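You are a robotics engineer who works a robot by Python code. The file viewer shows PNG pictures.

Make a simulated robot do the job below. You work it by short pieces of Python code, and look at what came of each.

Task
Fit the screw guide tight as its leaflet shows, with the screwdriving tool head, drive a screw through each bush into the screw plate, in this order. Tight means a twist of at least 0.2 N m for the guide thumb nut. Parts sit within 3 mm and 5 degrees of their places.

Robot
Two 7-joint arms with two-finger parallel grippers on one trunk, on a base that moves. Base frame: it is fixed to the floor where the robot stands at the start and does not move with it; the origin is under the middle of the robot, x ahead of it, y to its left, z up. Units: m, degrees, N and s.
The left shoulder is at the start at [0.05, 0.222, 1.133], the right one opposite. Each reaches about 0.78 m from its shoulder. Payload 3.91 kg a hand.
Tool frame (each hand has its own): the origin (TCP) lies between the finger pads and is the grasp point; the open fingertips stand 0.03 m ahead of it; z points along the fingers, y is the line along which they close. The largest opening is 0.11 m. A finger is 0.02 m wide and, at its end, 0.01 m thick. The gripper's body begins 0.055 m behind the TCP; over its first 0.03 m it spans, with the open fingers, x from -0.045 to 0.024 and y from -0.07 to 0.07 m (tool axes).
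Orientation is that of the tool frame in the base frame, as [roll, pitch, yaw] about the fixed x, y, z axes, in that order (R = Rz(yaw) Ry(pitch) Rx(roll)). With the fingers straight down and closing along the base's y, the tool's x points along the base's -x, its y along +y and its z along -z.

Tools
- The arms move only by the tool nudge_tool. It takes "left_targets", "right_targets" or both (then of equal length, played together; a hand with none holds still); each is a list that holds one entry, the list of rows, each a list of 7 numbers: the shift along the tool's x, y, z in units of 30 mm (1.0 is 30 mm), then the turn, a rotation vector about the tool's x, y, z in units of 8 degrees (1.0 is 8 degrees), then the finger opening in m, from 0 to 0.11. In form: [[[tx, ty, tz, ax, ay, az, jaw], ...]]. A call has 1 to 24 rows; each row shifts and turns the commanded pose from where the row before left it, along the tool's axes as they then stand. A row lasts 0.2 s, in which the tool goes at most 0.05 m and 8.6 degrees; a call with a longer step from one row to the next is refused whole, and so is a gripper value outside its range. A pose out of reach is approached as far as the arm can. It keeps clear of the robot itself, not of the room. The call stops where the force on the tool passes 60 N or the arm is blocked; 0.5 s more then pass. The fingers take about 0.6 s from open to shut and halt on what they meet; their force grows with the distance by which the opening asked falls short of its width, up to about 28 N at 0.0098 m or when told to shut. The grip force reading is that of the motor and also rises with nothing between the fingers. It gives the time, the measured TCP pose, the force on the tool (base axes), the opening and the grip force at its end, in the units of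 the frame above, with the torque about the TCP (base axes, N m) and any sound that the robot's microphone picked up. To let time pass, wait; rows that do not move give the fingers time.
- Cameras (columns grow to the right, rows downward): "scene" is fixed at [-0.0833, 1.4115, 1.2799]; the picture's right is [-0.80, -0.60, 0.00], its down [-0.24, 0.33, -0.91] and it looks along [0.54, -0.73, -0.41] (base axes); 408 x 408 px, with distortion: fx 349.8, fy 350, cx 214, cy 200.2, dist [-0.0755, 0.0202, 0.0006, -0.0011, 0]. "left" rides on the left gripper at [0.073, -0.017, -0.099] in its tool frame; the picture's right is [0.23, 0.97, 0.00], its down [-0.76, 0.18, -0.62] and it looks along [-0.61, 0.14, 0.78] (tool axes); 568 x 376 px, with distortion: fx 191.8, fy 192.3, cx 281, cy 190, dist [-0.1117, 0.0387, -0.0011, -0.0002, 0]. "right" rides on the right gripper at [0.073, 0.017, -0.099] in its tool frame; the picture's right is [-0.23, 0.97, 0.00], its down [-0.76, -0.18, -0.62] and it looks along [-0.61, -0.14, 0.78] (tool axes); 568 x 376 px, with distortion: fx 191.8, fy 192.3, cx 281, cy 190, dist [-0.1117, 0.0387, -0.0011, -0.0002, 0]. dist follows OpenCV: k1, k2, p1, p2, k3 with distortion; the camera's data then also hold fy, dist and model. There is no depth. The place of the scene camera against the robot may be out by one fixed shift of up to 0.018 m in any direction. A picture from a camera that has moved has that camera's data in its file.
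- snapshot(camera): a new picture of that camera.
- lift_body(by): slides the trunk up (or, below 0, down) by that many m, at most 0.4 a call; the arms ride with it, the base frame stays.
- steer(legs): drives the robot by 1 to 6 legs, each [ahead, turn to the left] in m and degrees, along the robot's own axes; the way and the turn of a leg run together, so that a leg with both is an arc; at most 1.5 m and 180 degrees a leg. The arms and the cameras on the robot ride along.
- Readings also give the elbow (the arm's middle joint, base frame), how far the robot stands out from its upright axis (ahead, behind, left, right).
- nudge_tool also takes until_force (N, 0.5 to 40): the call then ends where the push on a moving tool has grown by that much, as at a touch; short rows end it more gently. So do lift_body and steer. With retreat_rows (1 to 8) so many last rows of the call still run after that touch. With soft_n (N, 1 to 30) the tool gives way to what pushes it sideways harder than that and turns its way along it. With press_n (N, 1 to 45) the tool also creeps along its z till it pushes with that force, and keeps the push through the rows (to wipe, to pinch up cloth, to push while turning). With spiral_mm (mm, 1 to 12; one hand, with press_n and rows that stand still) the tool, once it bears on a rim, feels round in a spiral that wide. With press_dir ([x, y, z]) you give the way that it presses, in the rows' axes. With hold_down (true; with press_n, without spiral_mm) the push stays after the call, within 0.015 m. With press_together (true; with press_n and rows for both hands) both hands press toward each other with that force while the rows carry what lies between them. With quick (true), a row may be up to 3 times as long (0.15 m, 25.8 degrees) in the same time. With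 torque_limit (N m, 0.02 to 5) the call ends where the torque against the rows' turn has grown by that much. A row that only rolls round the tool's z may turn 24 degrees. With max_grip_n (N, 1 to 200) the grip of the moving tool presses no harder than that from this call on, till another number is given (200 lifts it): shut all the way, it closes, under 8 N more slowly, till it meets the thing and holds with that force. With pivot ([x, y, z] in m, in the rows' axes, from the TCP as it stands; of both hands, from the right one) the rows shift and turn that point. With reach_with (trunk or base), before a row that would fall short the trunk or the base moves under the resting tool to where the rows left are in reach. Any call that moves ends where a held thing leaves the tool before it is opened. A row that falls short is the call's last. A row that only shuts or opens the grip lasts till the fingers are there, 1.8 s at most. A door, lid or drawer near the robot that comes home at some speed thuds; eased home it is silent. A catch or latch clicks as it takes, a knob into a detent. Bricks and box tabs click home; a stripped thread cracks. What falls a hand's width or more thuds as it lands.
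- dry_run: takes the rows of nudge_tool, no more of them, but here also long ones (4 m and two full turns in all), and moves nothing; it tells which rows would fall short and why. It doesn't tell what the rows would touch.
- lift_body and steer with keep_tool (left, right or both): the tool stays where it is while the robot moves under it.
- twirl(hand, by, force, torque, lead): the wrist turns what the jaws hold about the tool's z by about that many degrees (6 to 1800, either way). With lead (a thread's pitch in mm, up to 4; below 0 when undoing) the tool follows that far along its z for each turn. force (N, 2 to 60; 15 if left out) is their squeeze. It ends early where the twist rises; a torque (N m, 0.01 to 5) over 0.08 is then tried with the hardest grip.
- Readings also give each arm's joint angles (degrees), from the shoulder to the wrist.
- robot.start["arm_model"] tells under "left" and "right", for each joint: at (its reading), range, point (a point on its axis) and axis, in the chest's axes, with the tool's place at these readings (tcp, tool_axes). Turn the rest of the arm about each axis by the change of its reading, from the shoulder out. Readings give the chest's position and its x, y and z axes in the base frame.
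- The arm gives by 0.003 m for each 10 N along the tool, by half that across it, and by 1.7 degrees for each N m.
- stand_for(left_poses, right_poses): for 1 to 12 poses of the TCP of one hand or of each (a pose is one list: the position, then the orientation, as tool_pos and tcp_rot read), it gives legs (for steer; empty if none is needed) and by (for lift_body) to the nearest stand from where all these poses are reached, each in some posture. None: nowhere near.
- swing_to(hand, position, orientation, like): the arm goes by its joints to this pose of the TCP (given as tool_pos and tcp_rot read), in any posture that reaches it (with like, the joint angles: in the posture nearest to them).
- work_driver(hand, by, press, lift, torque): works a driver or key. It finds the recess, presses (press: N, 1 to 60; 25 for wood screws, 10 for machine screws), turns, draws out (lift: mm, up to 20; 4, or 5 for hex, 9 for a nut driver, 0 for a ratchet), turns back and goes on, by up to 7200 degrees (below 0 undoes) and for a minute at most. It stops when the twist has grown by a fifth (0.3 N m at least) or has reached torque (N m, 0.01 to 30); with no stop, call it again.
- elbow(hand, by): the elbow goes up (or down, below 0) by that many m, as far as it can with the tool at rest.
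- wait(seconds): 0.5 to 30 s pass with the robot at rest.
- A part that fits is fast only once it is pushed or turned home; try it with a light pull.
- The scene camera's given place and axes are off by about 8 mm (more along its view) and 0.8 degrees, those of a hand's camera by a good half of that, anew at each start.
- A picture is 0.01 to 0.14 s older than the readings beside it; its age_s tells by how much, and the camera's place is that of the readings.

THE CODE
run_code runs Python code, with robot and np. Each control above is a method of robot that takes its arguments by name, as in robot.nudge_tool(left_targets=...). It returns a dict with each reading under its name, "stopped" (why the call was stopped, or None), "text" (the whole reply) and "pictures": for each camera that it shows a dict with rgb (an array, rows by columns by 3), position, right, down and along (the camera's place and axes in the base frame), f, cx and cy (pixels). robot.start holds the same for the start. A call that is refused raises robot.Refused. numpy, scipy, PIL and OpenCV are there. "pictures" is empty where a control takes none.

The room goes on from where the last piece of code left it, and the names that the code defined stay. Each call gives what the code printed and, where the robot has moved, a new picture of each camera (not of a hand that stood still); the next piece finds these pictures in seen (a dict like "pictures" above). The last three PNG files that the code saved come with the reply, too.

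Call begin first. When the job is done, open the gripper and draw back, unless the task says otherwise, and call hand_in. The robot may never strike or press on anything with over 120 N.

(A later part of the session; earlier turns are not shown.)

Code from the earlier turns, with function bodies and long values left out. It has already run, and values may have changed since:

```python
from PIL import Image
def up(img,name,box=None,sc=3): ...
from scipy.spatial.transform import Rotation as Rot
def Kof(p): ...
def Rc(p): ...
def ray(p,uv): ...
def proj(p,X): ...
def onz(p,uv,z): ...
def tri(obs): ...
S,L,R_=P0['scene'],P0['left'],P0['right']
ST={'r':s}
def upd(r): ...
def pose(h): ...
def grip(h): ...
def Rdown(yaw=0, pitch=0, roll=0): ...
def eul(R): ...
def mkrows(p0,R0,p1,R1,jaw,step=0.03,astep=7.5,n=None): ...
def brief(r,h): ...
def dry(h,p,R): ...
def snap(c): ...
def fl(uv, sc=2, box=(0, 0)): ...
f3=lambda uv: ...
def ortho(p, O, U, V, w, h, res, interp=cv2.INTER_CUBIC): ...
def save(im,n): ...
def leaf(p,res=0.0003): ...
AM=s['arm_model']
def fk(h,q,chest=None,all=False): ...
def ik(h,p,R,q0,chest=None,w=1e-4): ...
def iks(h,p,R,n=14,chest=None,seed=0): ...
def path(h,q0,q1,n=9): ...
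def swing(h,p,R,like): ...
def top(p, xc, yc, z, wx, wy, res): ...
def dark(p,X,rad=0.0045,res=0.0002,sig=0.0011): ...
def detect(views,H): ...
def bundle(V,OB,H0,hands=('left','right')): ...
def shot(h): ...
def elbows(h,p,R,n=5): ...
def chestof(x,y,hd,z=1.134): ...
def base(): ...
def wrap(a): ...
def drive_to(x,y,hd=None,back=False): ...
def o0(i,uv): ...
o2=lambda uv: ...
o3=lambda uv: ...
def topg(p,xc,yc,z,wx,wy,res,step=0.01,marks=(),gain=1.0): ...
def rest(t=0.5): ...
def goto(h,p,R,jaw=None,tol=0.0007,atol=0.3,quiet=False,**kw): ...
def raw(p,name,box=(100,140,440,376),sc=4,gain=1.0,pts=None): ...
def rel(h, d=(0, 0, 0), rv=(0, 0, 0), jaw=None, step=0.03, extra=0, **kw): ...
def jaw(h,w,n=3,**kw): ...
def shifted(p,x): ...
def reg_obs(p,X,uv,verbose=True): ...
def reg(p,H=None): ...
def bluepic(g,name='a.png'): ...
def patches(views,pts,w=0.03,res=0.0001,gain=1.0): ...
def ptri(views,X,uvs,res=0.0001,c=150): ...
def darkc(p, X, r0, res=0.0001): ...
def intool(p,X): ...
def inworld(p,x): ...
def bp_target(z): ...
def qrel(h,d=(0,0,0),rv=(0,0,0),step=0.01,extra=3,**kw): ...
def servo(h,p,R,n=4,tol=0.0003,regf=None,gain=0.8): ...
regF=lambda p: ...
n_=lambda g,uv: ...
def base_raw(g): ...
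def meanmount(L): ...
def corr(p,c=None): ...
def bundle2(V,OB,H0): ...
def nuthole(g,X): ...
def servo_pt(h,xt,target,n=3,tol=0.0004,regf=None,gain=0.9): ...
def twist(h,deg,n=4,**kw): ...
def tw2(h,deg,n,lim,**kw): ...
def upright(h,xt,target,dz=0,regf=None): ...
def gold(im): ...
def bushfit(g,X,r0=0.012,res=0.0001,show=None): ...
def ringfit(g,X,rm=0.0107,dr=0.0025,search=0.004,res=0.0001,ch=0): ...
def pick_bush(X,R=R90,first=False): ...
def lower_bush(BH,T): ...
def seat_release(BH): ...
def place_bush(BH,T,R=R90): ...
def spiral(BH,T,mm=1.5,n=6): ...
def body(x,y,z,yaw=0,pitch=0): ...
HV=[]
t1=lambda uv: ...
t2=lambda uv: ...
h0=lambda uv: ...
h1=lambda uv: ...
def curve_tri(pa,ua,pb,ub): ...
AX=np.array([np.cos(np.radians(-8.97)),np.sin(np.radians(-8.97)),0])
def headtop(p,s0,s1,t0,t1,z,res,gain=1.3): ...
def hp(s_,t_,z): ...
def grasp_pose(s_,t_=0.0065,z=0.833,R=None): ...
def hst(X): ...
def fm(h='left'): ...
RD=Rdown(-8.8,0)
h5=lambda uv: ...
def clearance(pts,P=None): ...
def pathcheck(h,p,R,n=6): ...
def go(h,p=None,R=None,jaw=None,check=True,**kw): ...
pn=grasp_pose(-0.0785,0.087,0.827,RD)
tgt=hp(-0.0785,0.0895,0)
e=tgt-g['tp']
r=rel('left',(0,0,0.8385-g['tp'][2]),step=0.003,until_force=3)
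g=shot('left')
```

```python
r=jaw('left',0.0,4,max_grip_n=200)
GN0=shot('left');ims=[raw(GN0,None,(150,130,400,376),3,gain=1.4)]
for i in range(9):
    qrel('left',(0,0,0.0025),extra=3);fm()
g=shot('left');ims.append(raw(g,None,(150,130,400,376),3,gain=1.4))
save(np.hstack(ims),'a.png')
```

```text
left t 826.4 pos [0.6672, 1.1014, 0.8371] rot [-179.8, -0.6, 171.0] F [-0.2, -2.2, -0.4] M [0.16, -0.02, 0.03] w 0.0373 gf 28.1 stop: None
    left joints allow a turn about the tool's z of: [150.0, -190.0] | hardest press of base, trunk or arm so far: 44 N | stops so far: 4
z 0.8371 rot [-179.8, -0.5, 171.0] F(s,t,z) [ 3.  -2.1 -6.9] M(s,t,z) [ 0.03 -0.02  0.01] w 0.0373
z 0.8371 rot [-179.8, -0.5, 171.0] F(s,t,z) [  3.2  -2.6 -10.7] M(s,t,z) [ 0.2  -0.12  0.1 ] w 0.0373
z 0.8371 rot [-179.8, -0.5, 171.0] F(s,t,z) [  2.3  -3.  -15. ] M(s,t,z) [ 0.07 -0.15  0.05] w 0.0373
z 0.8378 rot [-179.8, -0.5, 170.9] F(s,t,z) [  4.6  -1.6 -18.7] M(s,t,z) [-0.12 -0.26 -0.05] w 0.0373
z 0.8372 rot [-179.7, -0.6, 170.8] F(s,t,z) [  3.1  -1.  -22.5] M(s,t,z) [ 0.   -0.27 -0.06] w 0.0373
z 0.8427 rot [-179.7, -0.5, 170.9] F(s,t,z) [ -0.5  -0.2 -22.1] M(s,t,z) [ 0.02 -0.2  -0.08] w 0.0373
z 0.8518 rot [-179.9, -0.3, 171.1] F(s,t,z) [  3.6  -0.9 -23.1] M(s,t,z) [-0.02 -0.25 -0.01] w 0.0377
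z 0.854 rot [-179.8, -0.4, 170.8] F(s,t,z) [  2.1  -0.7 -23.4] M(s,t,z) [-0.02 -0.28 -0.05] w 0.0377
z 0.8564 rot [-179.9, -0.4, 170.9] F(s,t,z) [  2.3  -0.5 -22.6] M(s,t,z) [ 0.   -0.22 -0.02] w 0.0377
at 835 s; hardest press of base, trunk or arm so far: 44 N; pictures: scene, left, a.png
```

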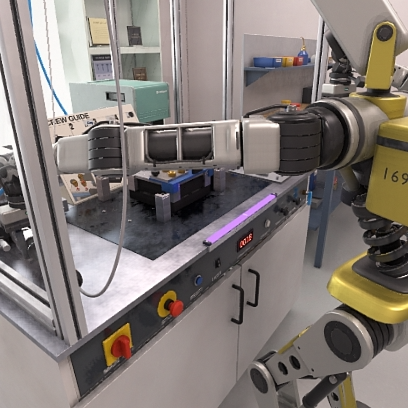

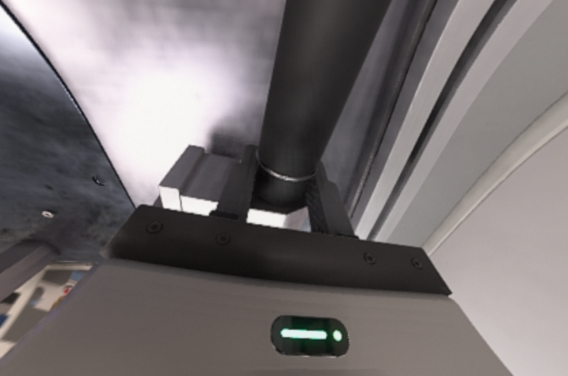

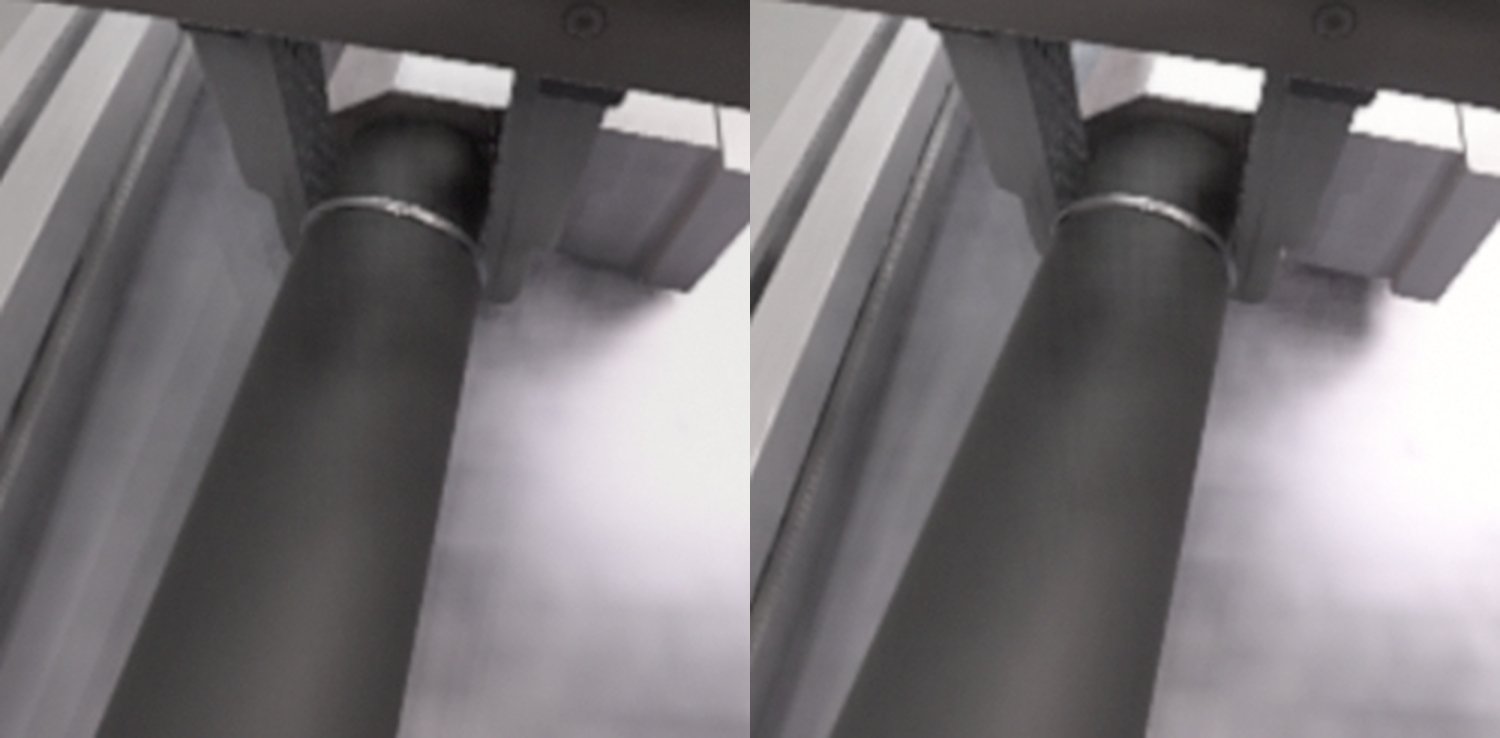

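```python
r=robot.wait(seconds=0.5); upd(r); print(r['text'])
for c in ['scene','left','right']:
    p=snap(c)
    save(p['rgb'],f'{c}_now.png') if False else None
```

```text
t: 835.6
left_tool_pos: [0.6689, 1.1013, 0.8564]
left_tcp_rot: [-179.9, -0.4, 170.9]
left_force: [2.2, -0.7, -23.4]
left_mean force: [2.64, -1.29, -23.14]
left_moment: [-0.04, -0.26, -0.04]
left_grip_width: 0.0377
left_gripper_force: 28.1
left_joint angles: [85.5, 52.2, -110.9, 29.0, 110.3, -76.2, -15.6]
left_elbow: [0.3888, 1.0493, 1.1114]
right_tool_pos: [0.2422, 0.3133, 1.0789]
right_tcp_rot: [-179.7, -0.2, 161.1]
right_force: [-0.3, -0.4, 0.6]
right_mean force: [0.02, 0.38, -0.33]
right_moment: [-0.01, 0.0, 0.01]
right_grip_width: 0.1101
right_gripper_force: 0.0
right_joint angles: [103.6, 71.8, -77.0, 119.7, -72.7, 110.1, -128.2]
right_elbow: [0.005, 0.1828, 1.1672]
trunk travel left (down, up): [-0.377, 0.106]
robot x, y, heading: [0.0127, 0.7067, -18.7]
stands out: [0.54, 0.293, 0.643, 0.562]
chest position: [0.0175, 0.7077, 1.1348]
chest axes: [[0.9478, -0.319, -0.0021], [0.319, 0.9478, -0.0022], [0.0027, 0.0014, 1.0]]
hardest press of base, trunk or arm so far: 44 N
stops so far: 4
at 836 s; hardest press of base, trunk or arm so far: 44 N; pictures: scene
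```

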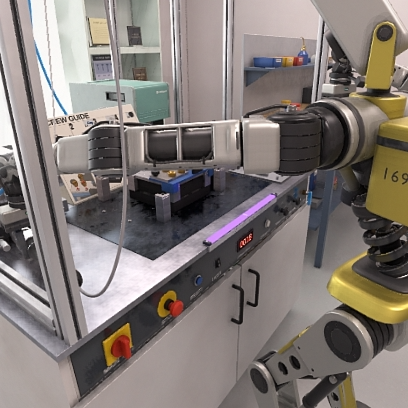

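```python
p=snap('left')
raw(p,'a.png',box=(0,0,568,376),sc=2.5,gain=1.3)
Image.fromarray(S['rgb']).resize((1224,1224),Image.LANCZOS).save('b.png')
import os;print(sorted(os.listdir('.')))
```

```text
['.link', '.mark', '.new', '.shown', 'a.png', 'b.png', 'c.png', 'now.json', 'pics', 'printed.txt']
at 836 s; hardest press of base, trunk or arm so far: 44 N; pictures: a.png, b.png
```

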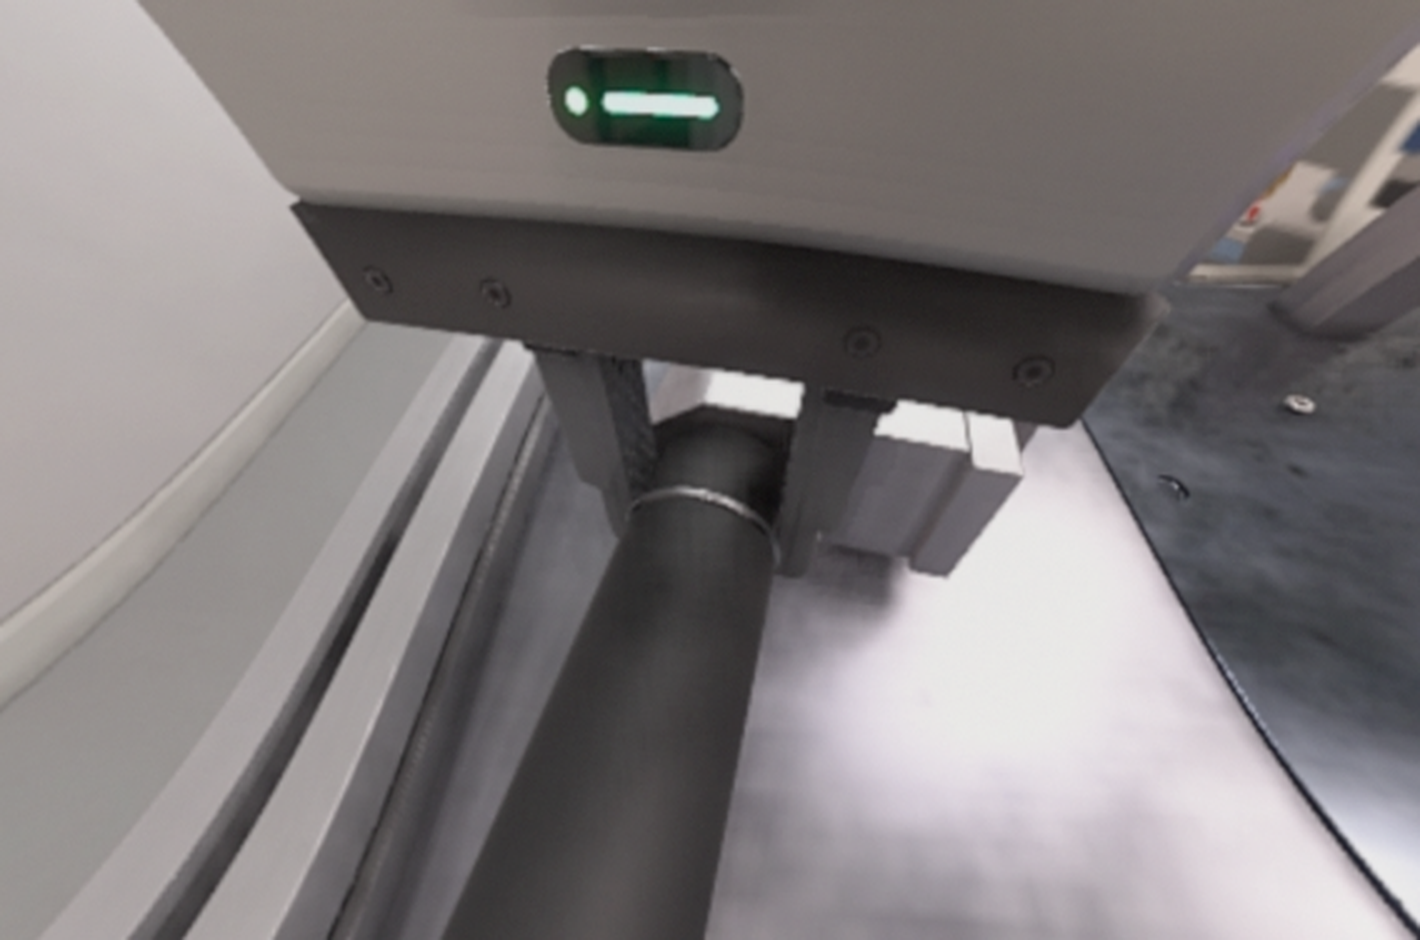

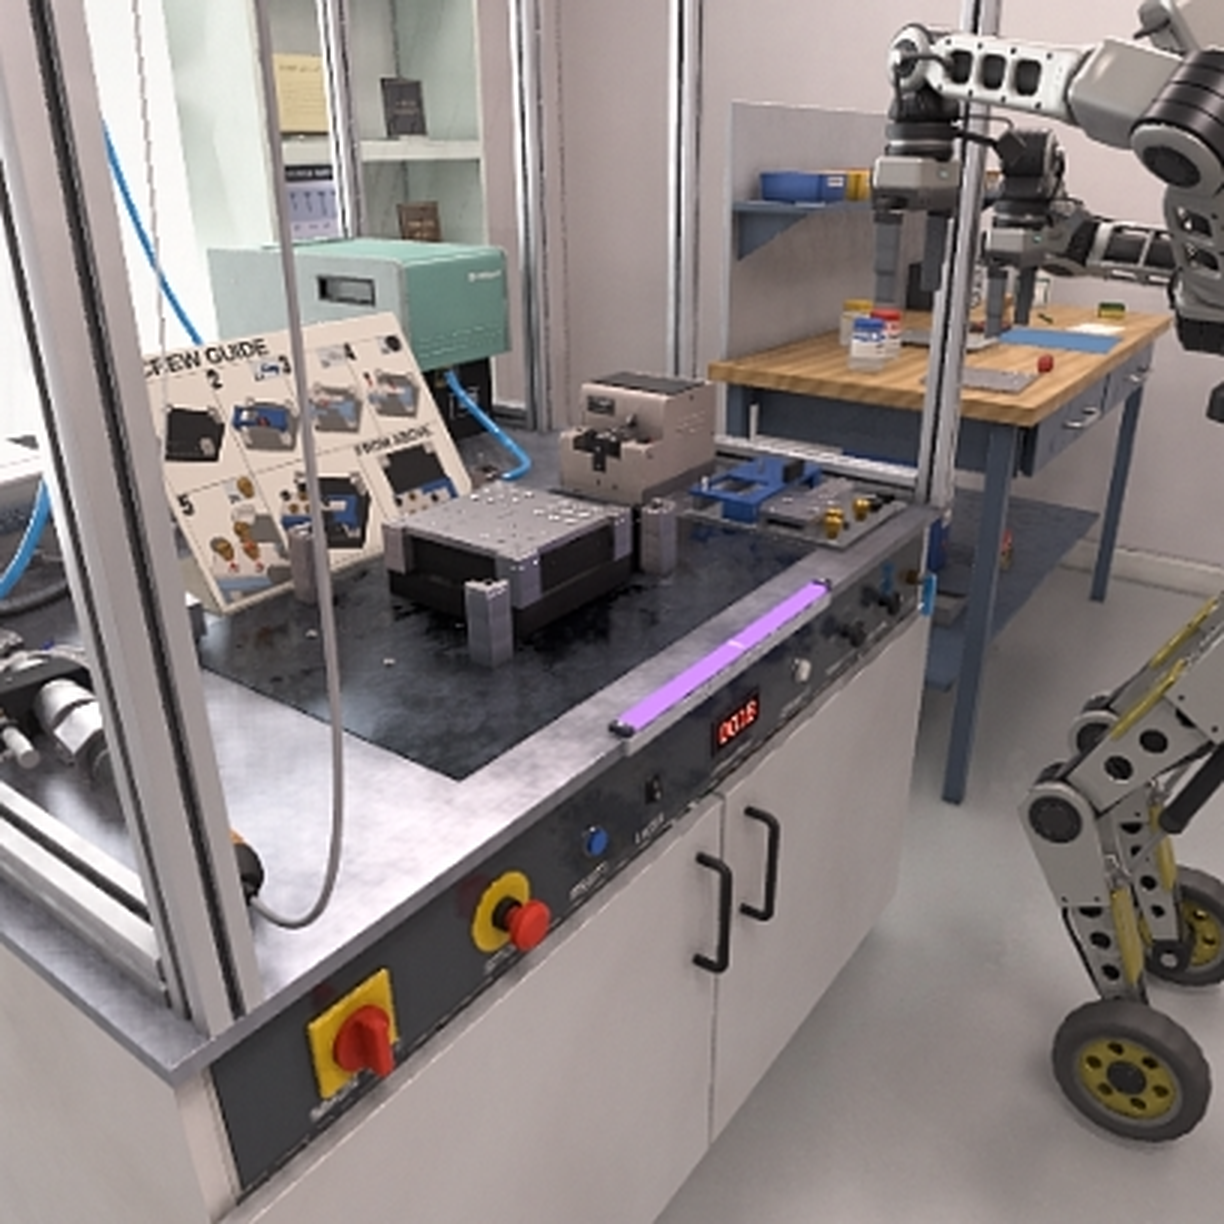

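```python
ims=[raw(p,None,box=(0,0,568,376),sc=2.2,gain=1.3) for p in HV]
save(np.vstack(ims[0:2]),'a.png');save(np.vstack(ims[2:4]),'b.png');save(np.vstack(ims[4:6]),'c.png')
```

```text
at 836 s; hardest press of base, trunk or arm so far: 44 N; pictures: a.png, b.png, c.png
```

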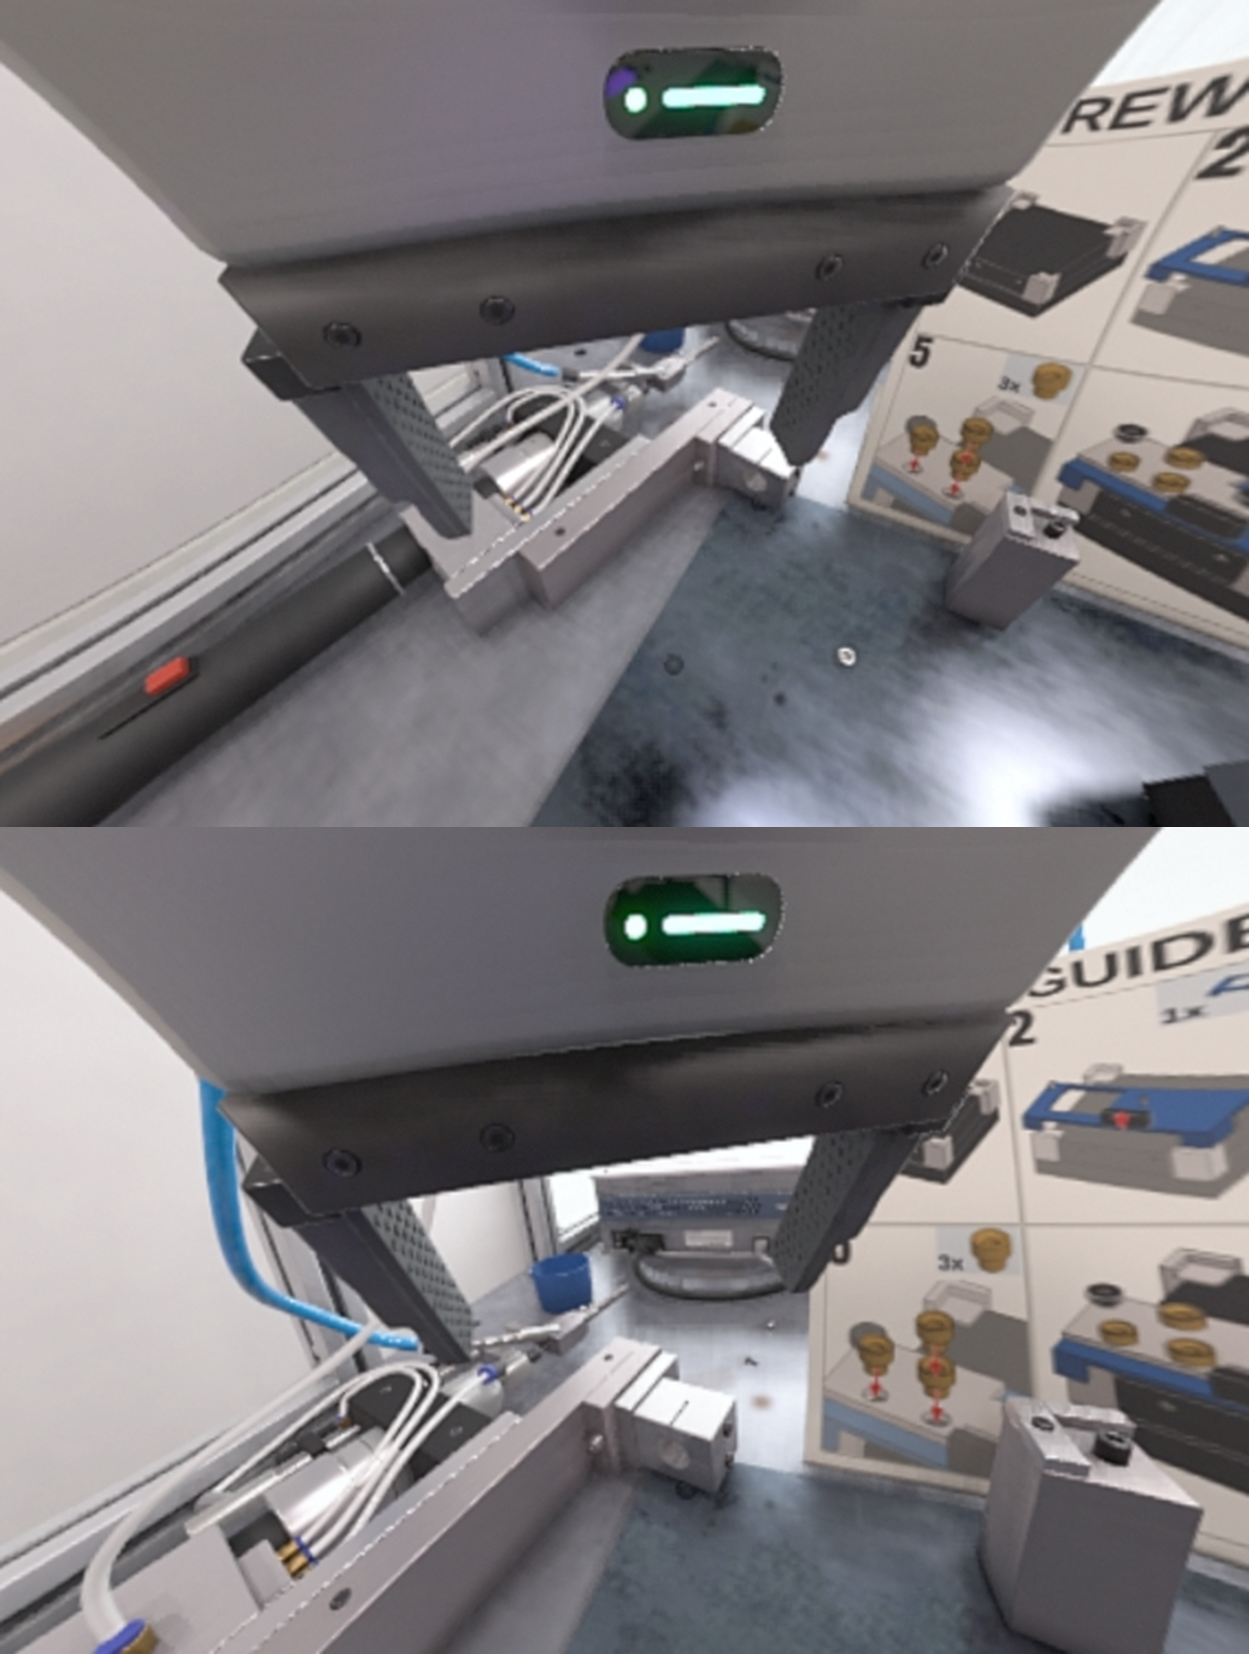

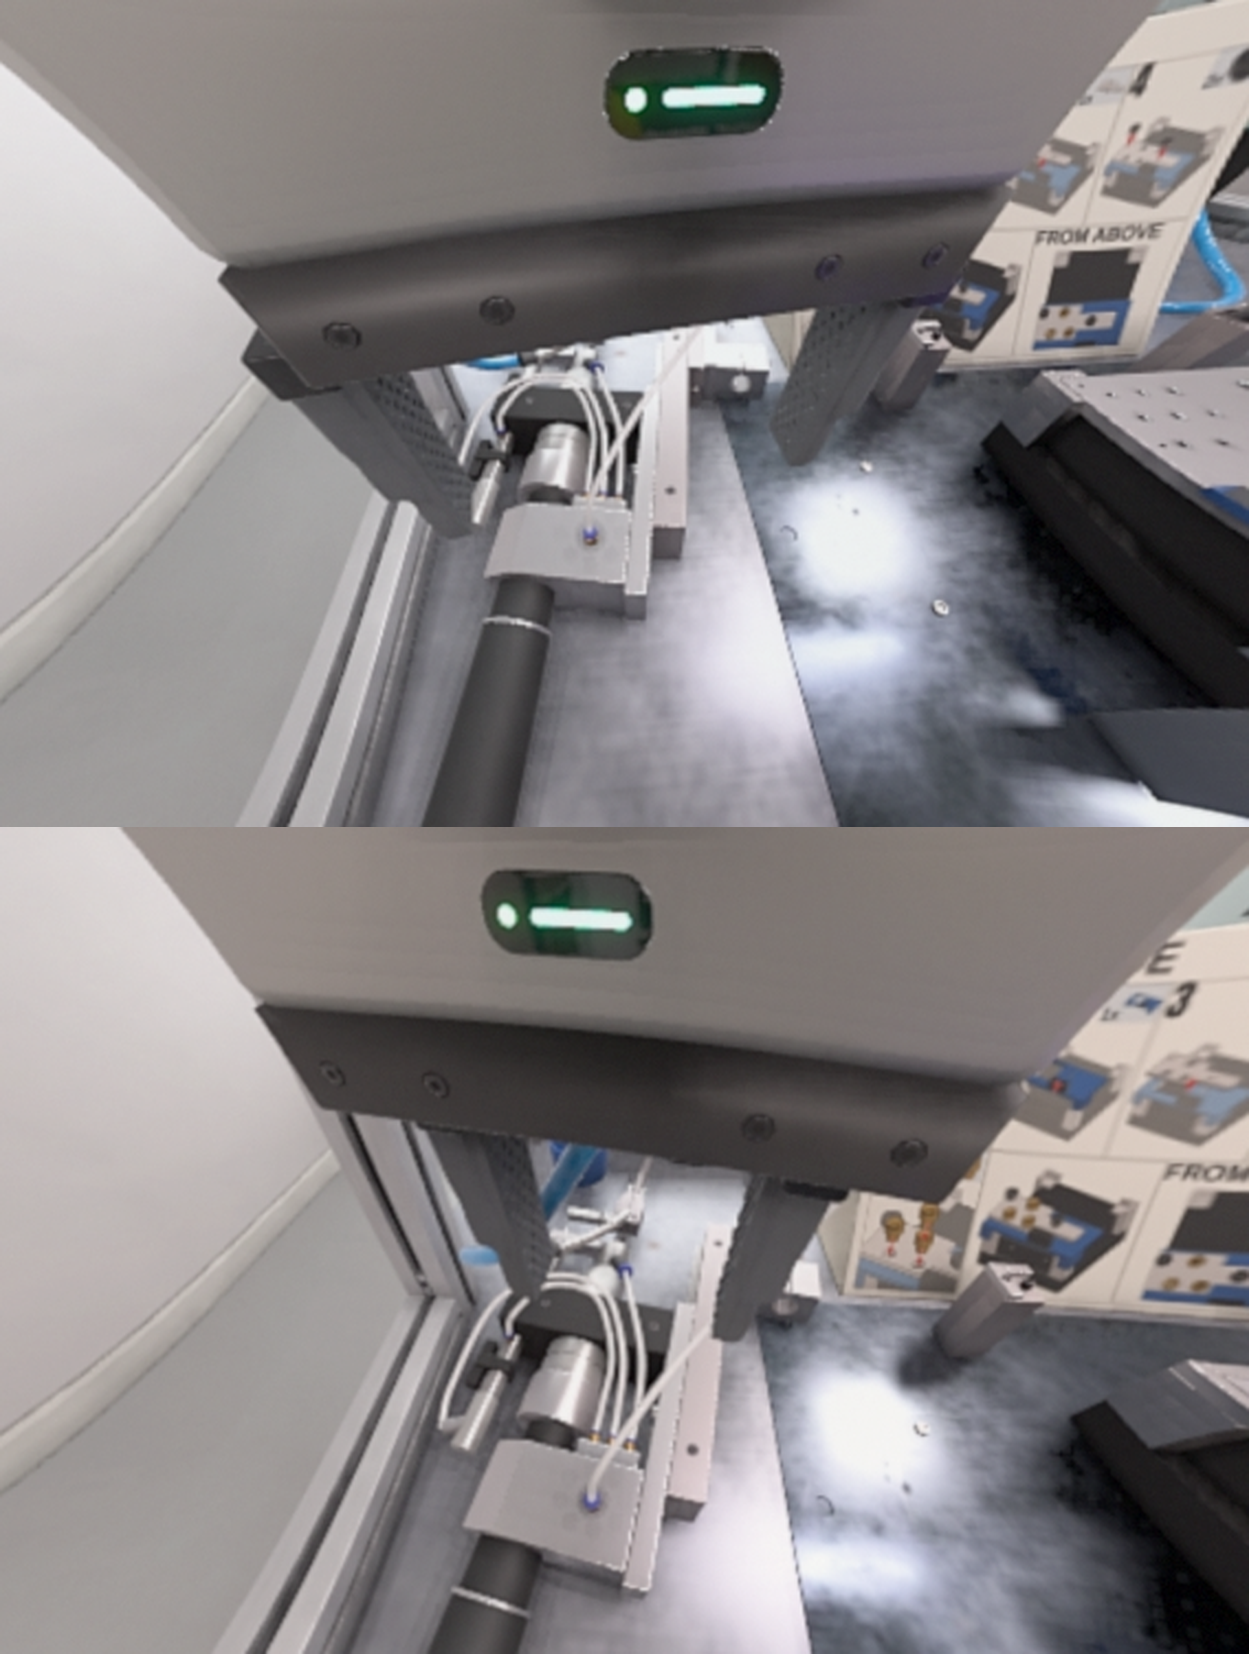

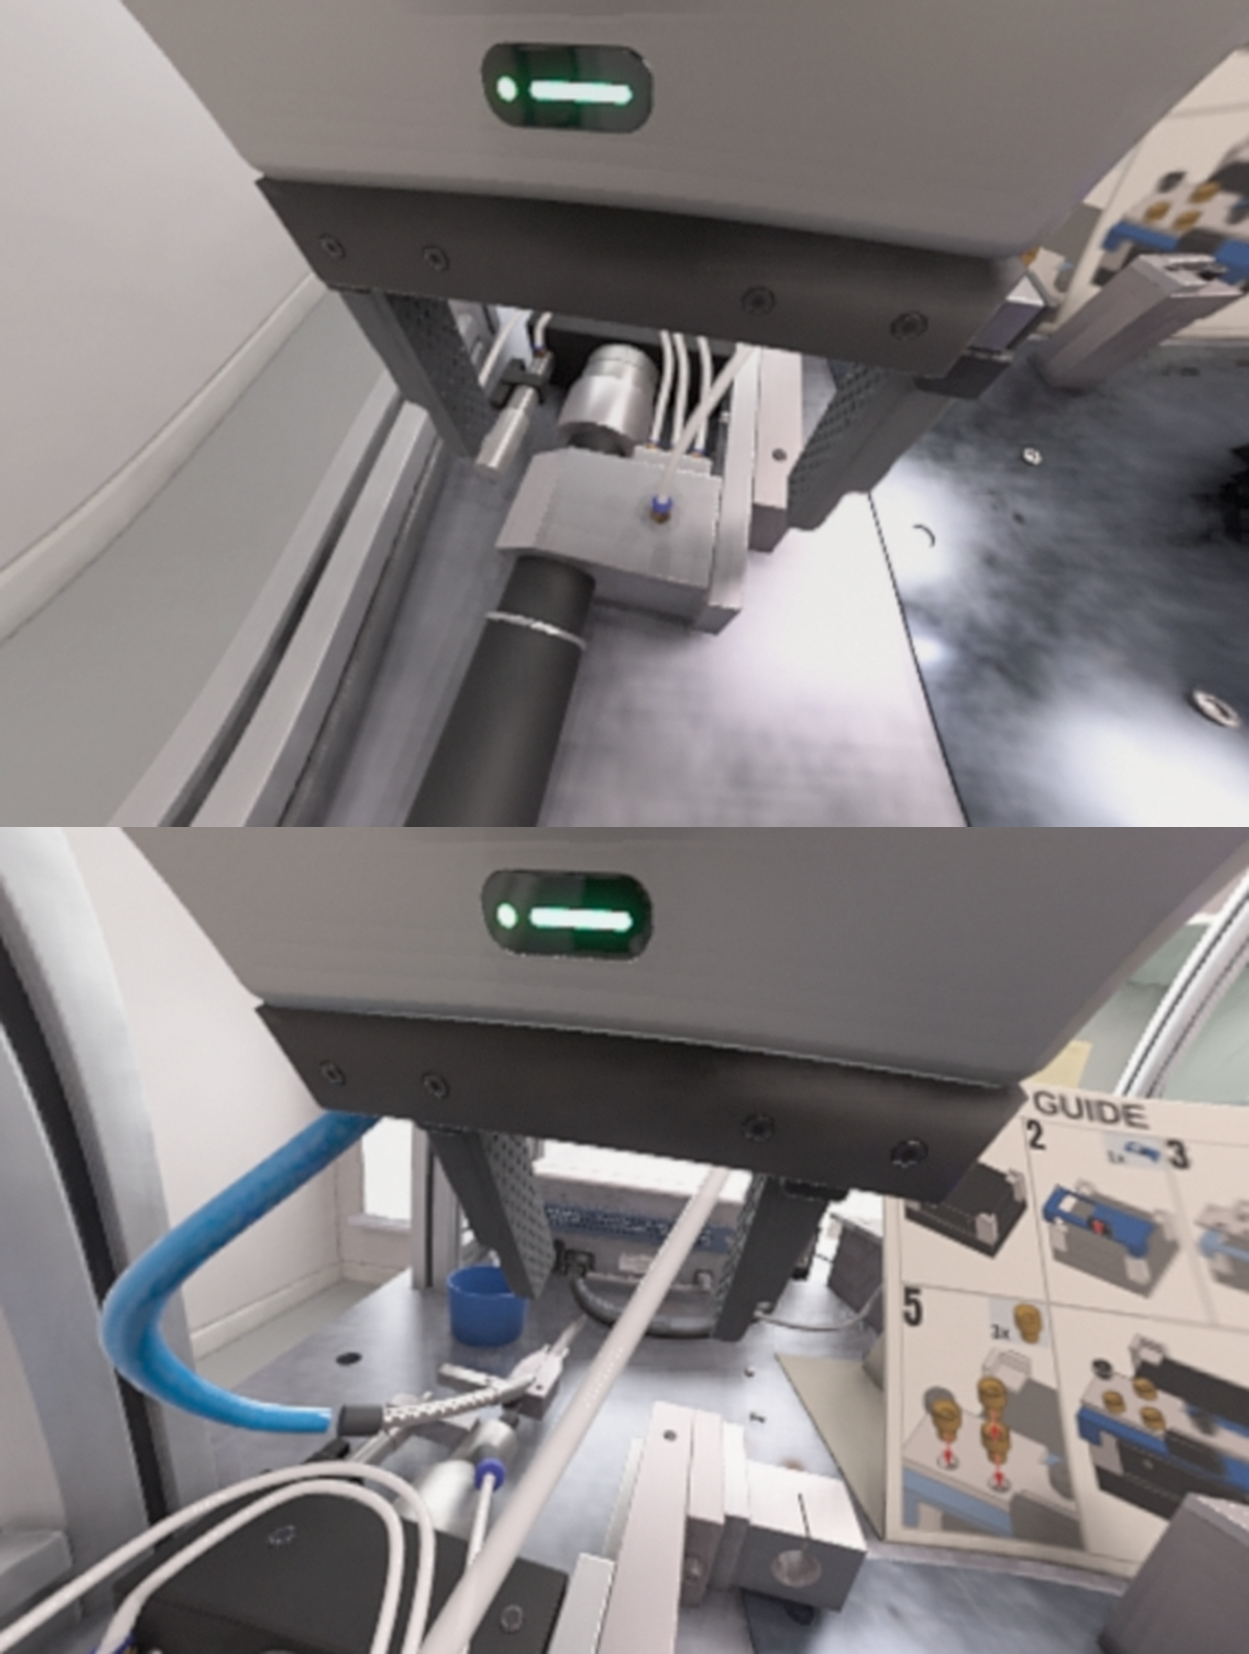

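```python
print(AM['left']['range'],AM['right']['range'])
print(np.round(AM['left']['point'],3))
a=headtop(HV[5],0.04,0.33,-0.10,0.17,0.845,0.0003)
b=headtop(HV[1],0.04,0.33,-0.10,0.17,0.845,0.0003)
save(np.hstack([a,b]),'a.png')
raw(HV[5],'b.png',box=(160,220,420,376),sc=6,gain=1.0)
```

```text
[[-66.0, 170.0], [-23.0, 147.0], [-147.0, 147.0], [2.0, 144.0], [-164.0, 164.0], [-115.0, 115.0], [-172.0, 172.0]] [[-66.0, 170.0], [-23.0, 147.0], [-147.0, 147.0], [2.0, 144.0], [-164.0, 164.0], [-115.0, 115.0], [-172.0, 172.0]]
[[0.05  0.158 0.   ]
 [0.05  0.222 0.   ]
 [0.05  0.297 0.048]
 [0.067 0.469 0.166]
 [0.156 0.449 0.192]
 [0.334 0.374 0.222]
 [0.334 0.374 0.166]]
at 836 s; hardest press of base, trunk or arm so far: 44 N; pictures: a.png, b.png
```

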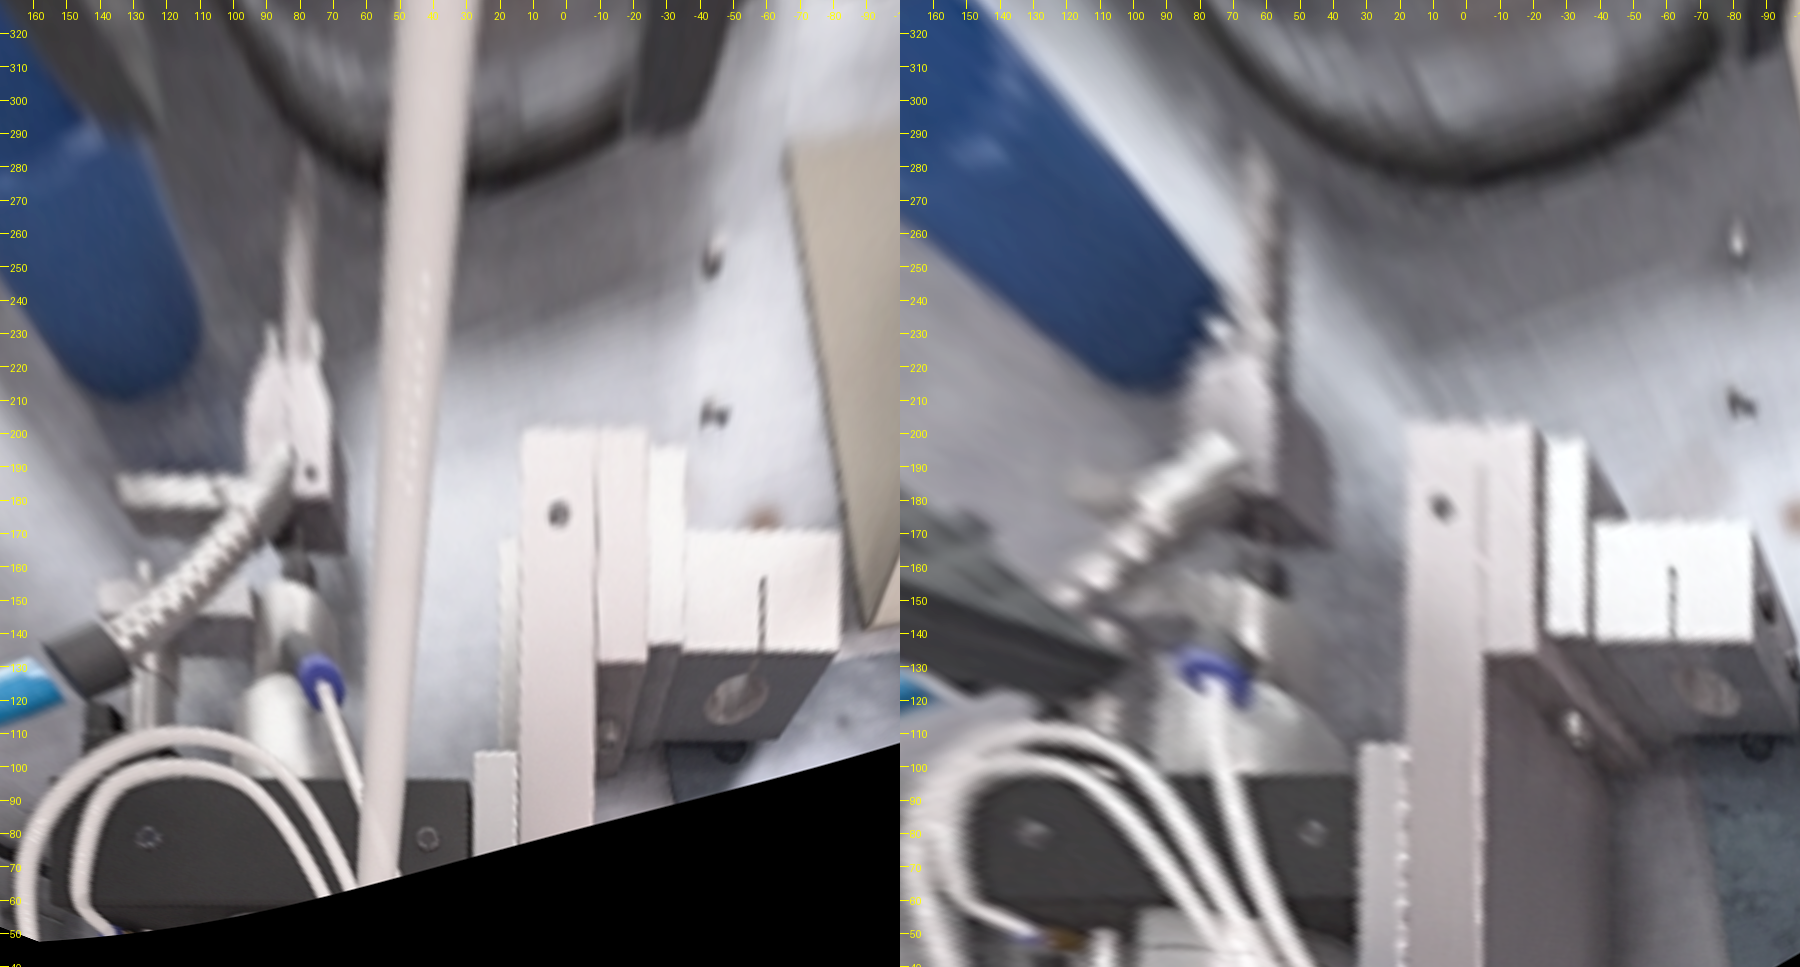

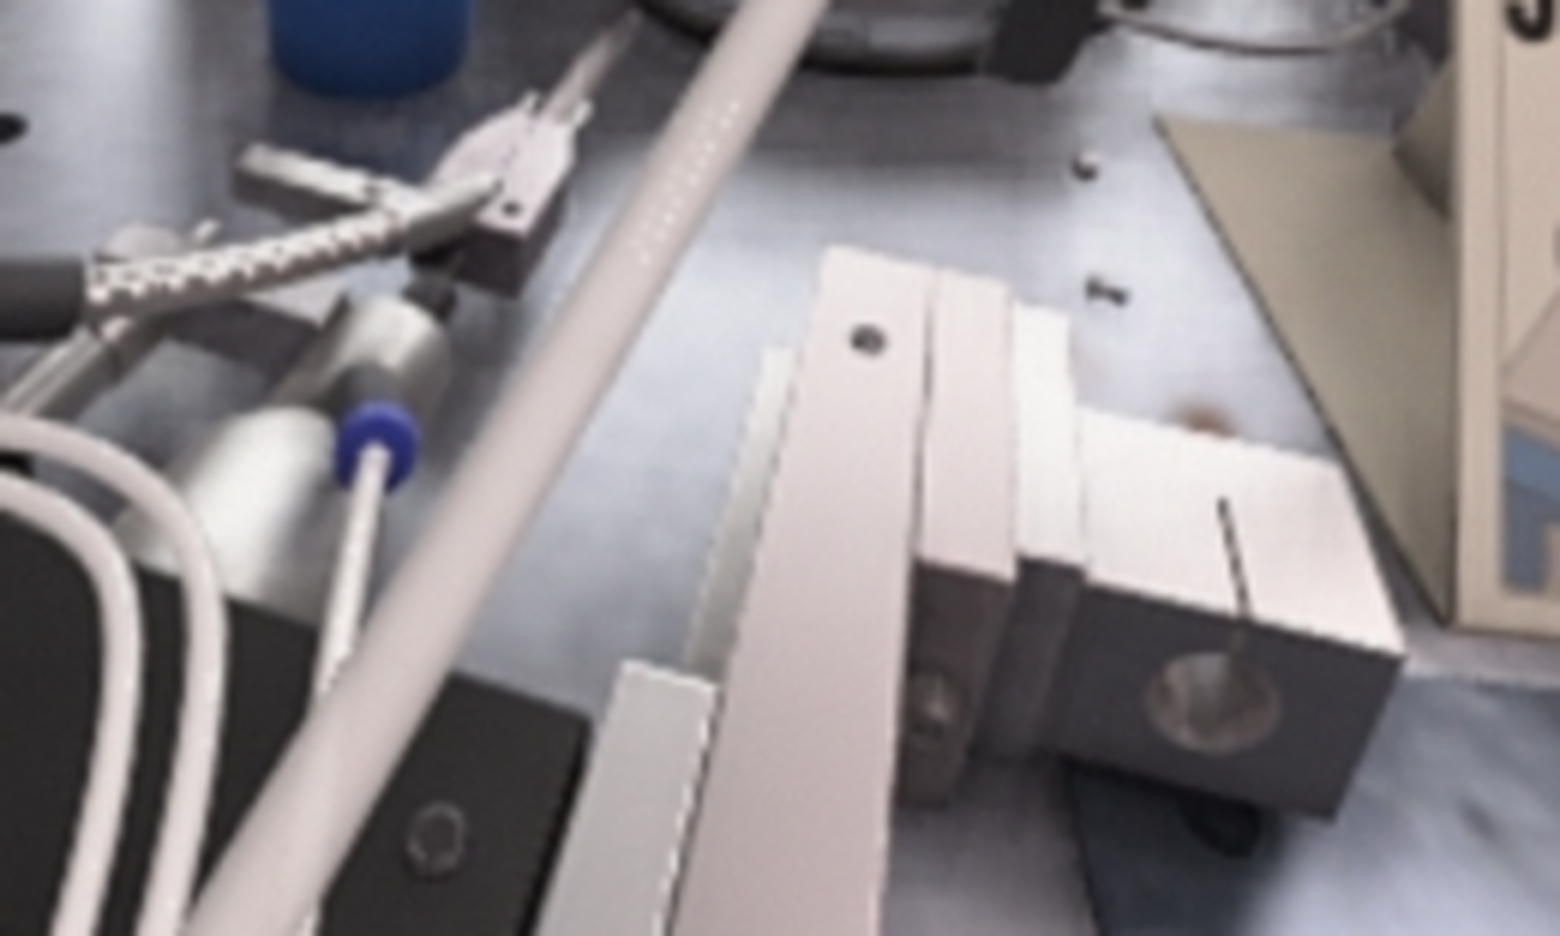

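```python
for i in range(5):
    r=qrel('left',(0,0,-0.0035),step=0.002);fm()
for i in range(4):
    r=qrel('left',-AX*0.003,step=0.002);fm()
g=shot('left');save(np.hstack([raw(GN0,None,box=(160,100,440,300),sc=3,gain=1.3),raw(g,None,box=(160,100,440,300),sc=3,gain=1.3)]),'a.png')
```

```text
z 0.853 rot [-179.8, -0.4, 170.9] F(s,t,z) [  1.9  -1.5 -22. ] M(s,t,z) [-0.02 -0.28 -0.01] w 0.0377
z 0.8535 rot [-179.8, -0.6, 171.3] F(s,t,z) [  0.4   0.6 -22.7] M(s,t,z) [ 0.02 -0.2   0.06] w 0.0377
z 0.8499 rot [-179.9, -0.5, 171.1] F(s,t,z) [ -2.1   1.  -21.8] M(s,t,z) [ 0.01 -0.22  0.03] w 0.0376
z 0.8464 rot [-179.9, -0.4, 171.1] F(s,t,z) [ -0.8   0.1 -21.7] M(s,t,z) [-0.01 -0.2   0.  ] w 0.0376
z 0.8442 rot [-179.8, -0.5, 171.0] F(s,t,z) [ -2.6   0.3 -22.5] M(s,t,z) [-0.01 -0.2  -0.11] w 0.0376
z 0.8448 rot [-179.8, -0.2, 171.0] F(s,t,z) [  4.1  -0.9 -22.7] M(s,t,z) [-0.03 -0.31  0.08] w 0.0376
z 0.8425 rot [-179.8, -0.3, 171.1] F(s,t,z) [  2.9  -0.  -22.8] M(s,t,z) [-0.   -0.25  0.09] w 0.0376
z 0.8445 rot [-179.8, -0.3, 171.0] F(s,t,z) [  3.   -0.1 -23.3] M(s,t,z) [-0.02 -0.29  0.03] w 0.0377
z 0.8434 rot [-179.9, -0.3, 171.0] F(s,t,z) [  3.9  -0.4 -21.6] M(s,t,z) [-0.03 -0.23  0.1 ] w 0.0377
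at 847 s; hardest press of base, trunk or arm so far: 44 N; pictures: scene, left, a.png
```

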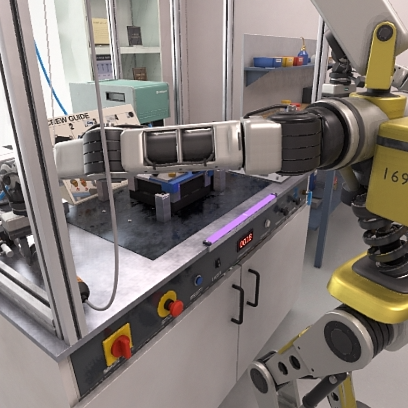

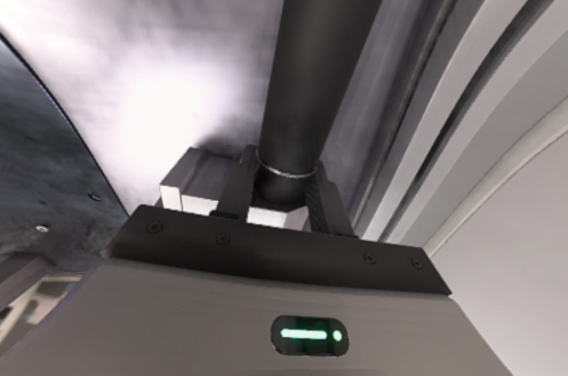

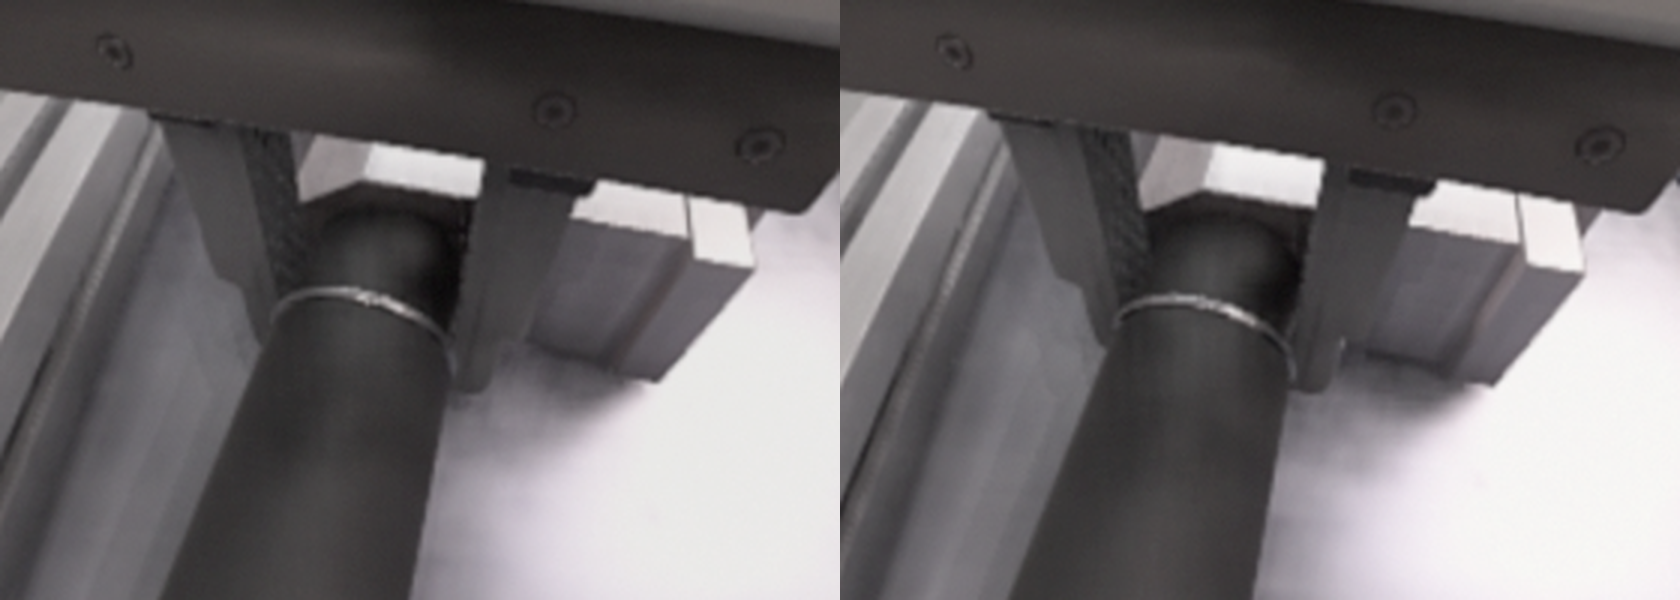

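```python
def st(h='left'):
    r=ST['r'];p,R=pose(h);q=np.array(r[h+'_joint angles']);P,_,pts=fk(h,q,all=True)
    F=r.get(h+'_mean force',r[h+'_force'])
    print(h[0],p.round(4),r[h+'_tcp_rot'],'F',np.round(F,1),'M',r[h+'_moment'],'w',r[h+'_grip_width'],'elb',np.round(r[h+'_elbow'],2),'clr %.3f'%clearance(pts,P))
p,R=pose('left');d=np.array([-0.96,-0.28,0])
print(pathcheck('left',p+d*0.045,R))
for i in range(3):
    p,R=pose('left')
    if pathcheck('left',p+d*0.015,R,3).min()<0.02: print('clear stop');break
    r=qrel('left',d*0.015,step=0.003);st()
g=shot('left');save(np.hstack([raw(GN0,None,box=(160,100,440,300),sc=3,gain=1.3),raw(g,None,box=(160,100,440,300),sc=3,gain=1.3)]),'a.png')
```

```text
[0.0392 0.0267 0.0173 0.0103 0.0057 0.0004]
l [0.6419 1.0967 0.844 ] [-179.8, -0.5, 171.7] F [  3.4  -0.2 -22.5] M [0.0, -0.22, 0.33] w 0.0377 elb [0.37 1.09 1.12] clr 0.020
clear stop
at 848 s; hardest press of base, trunk or arm so far: 44 N; pictures: scene, left, a.png
```

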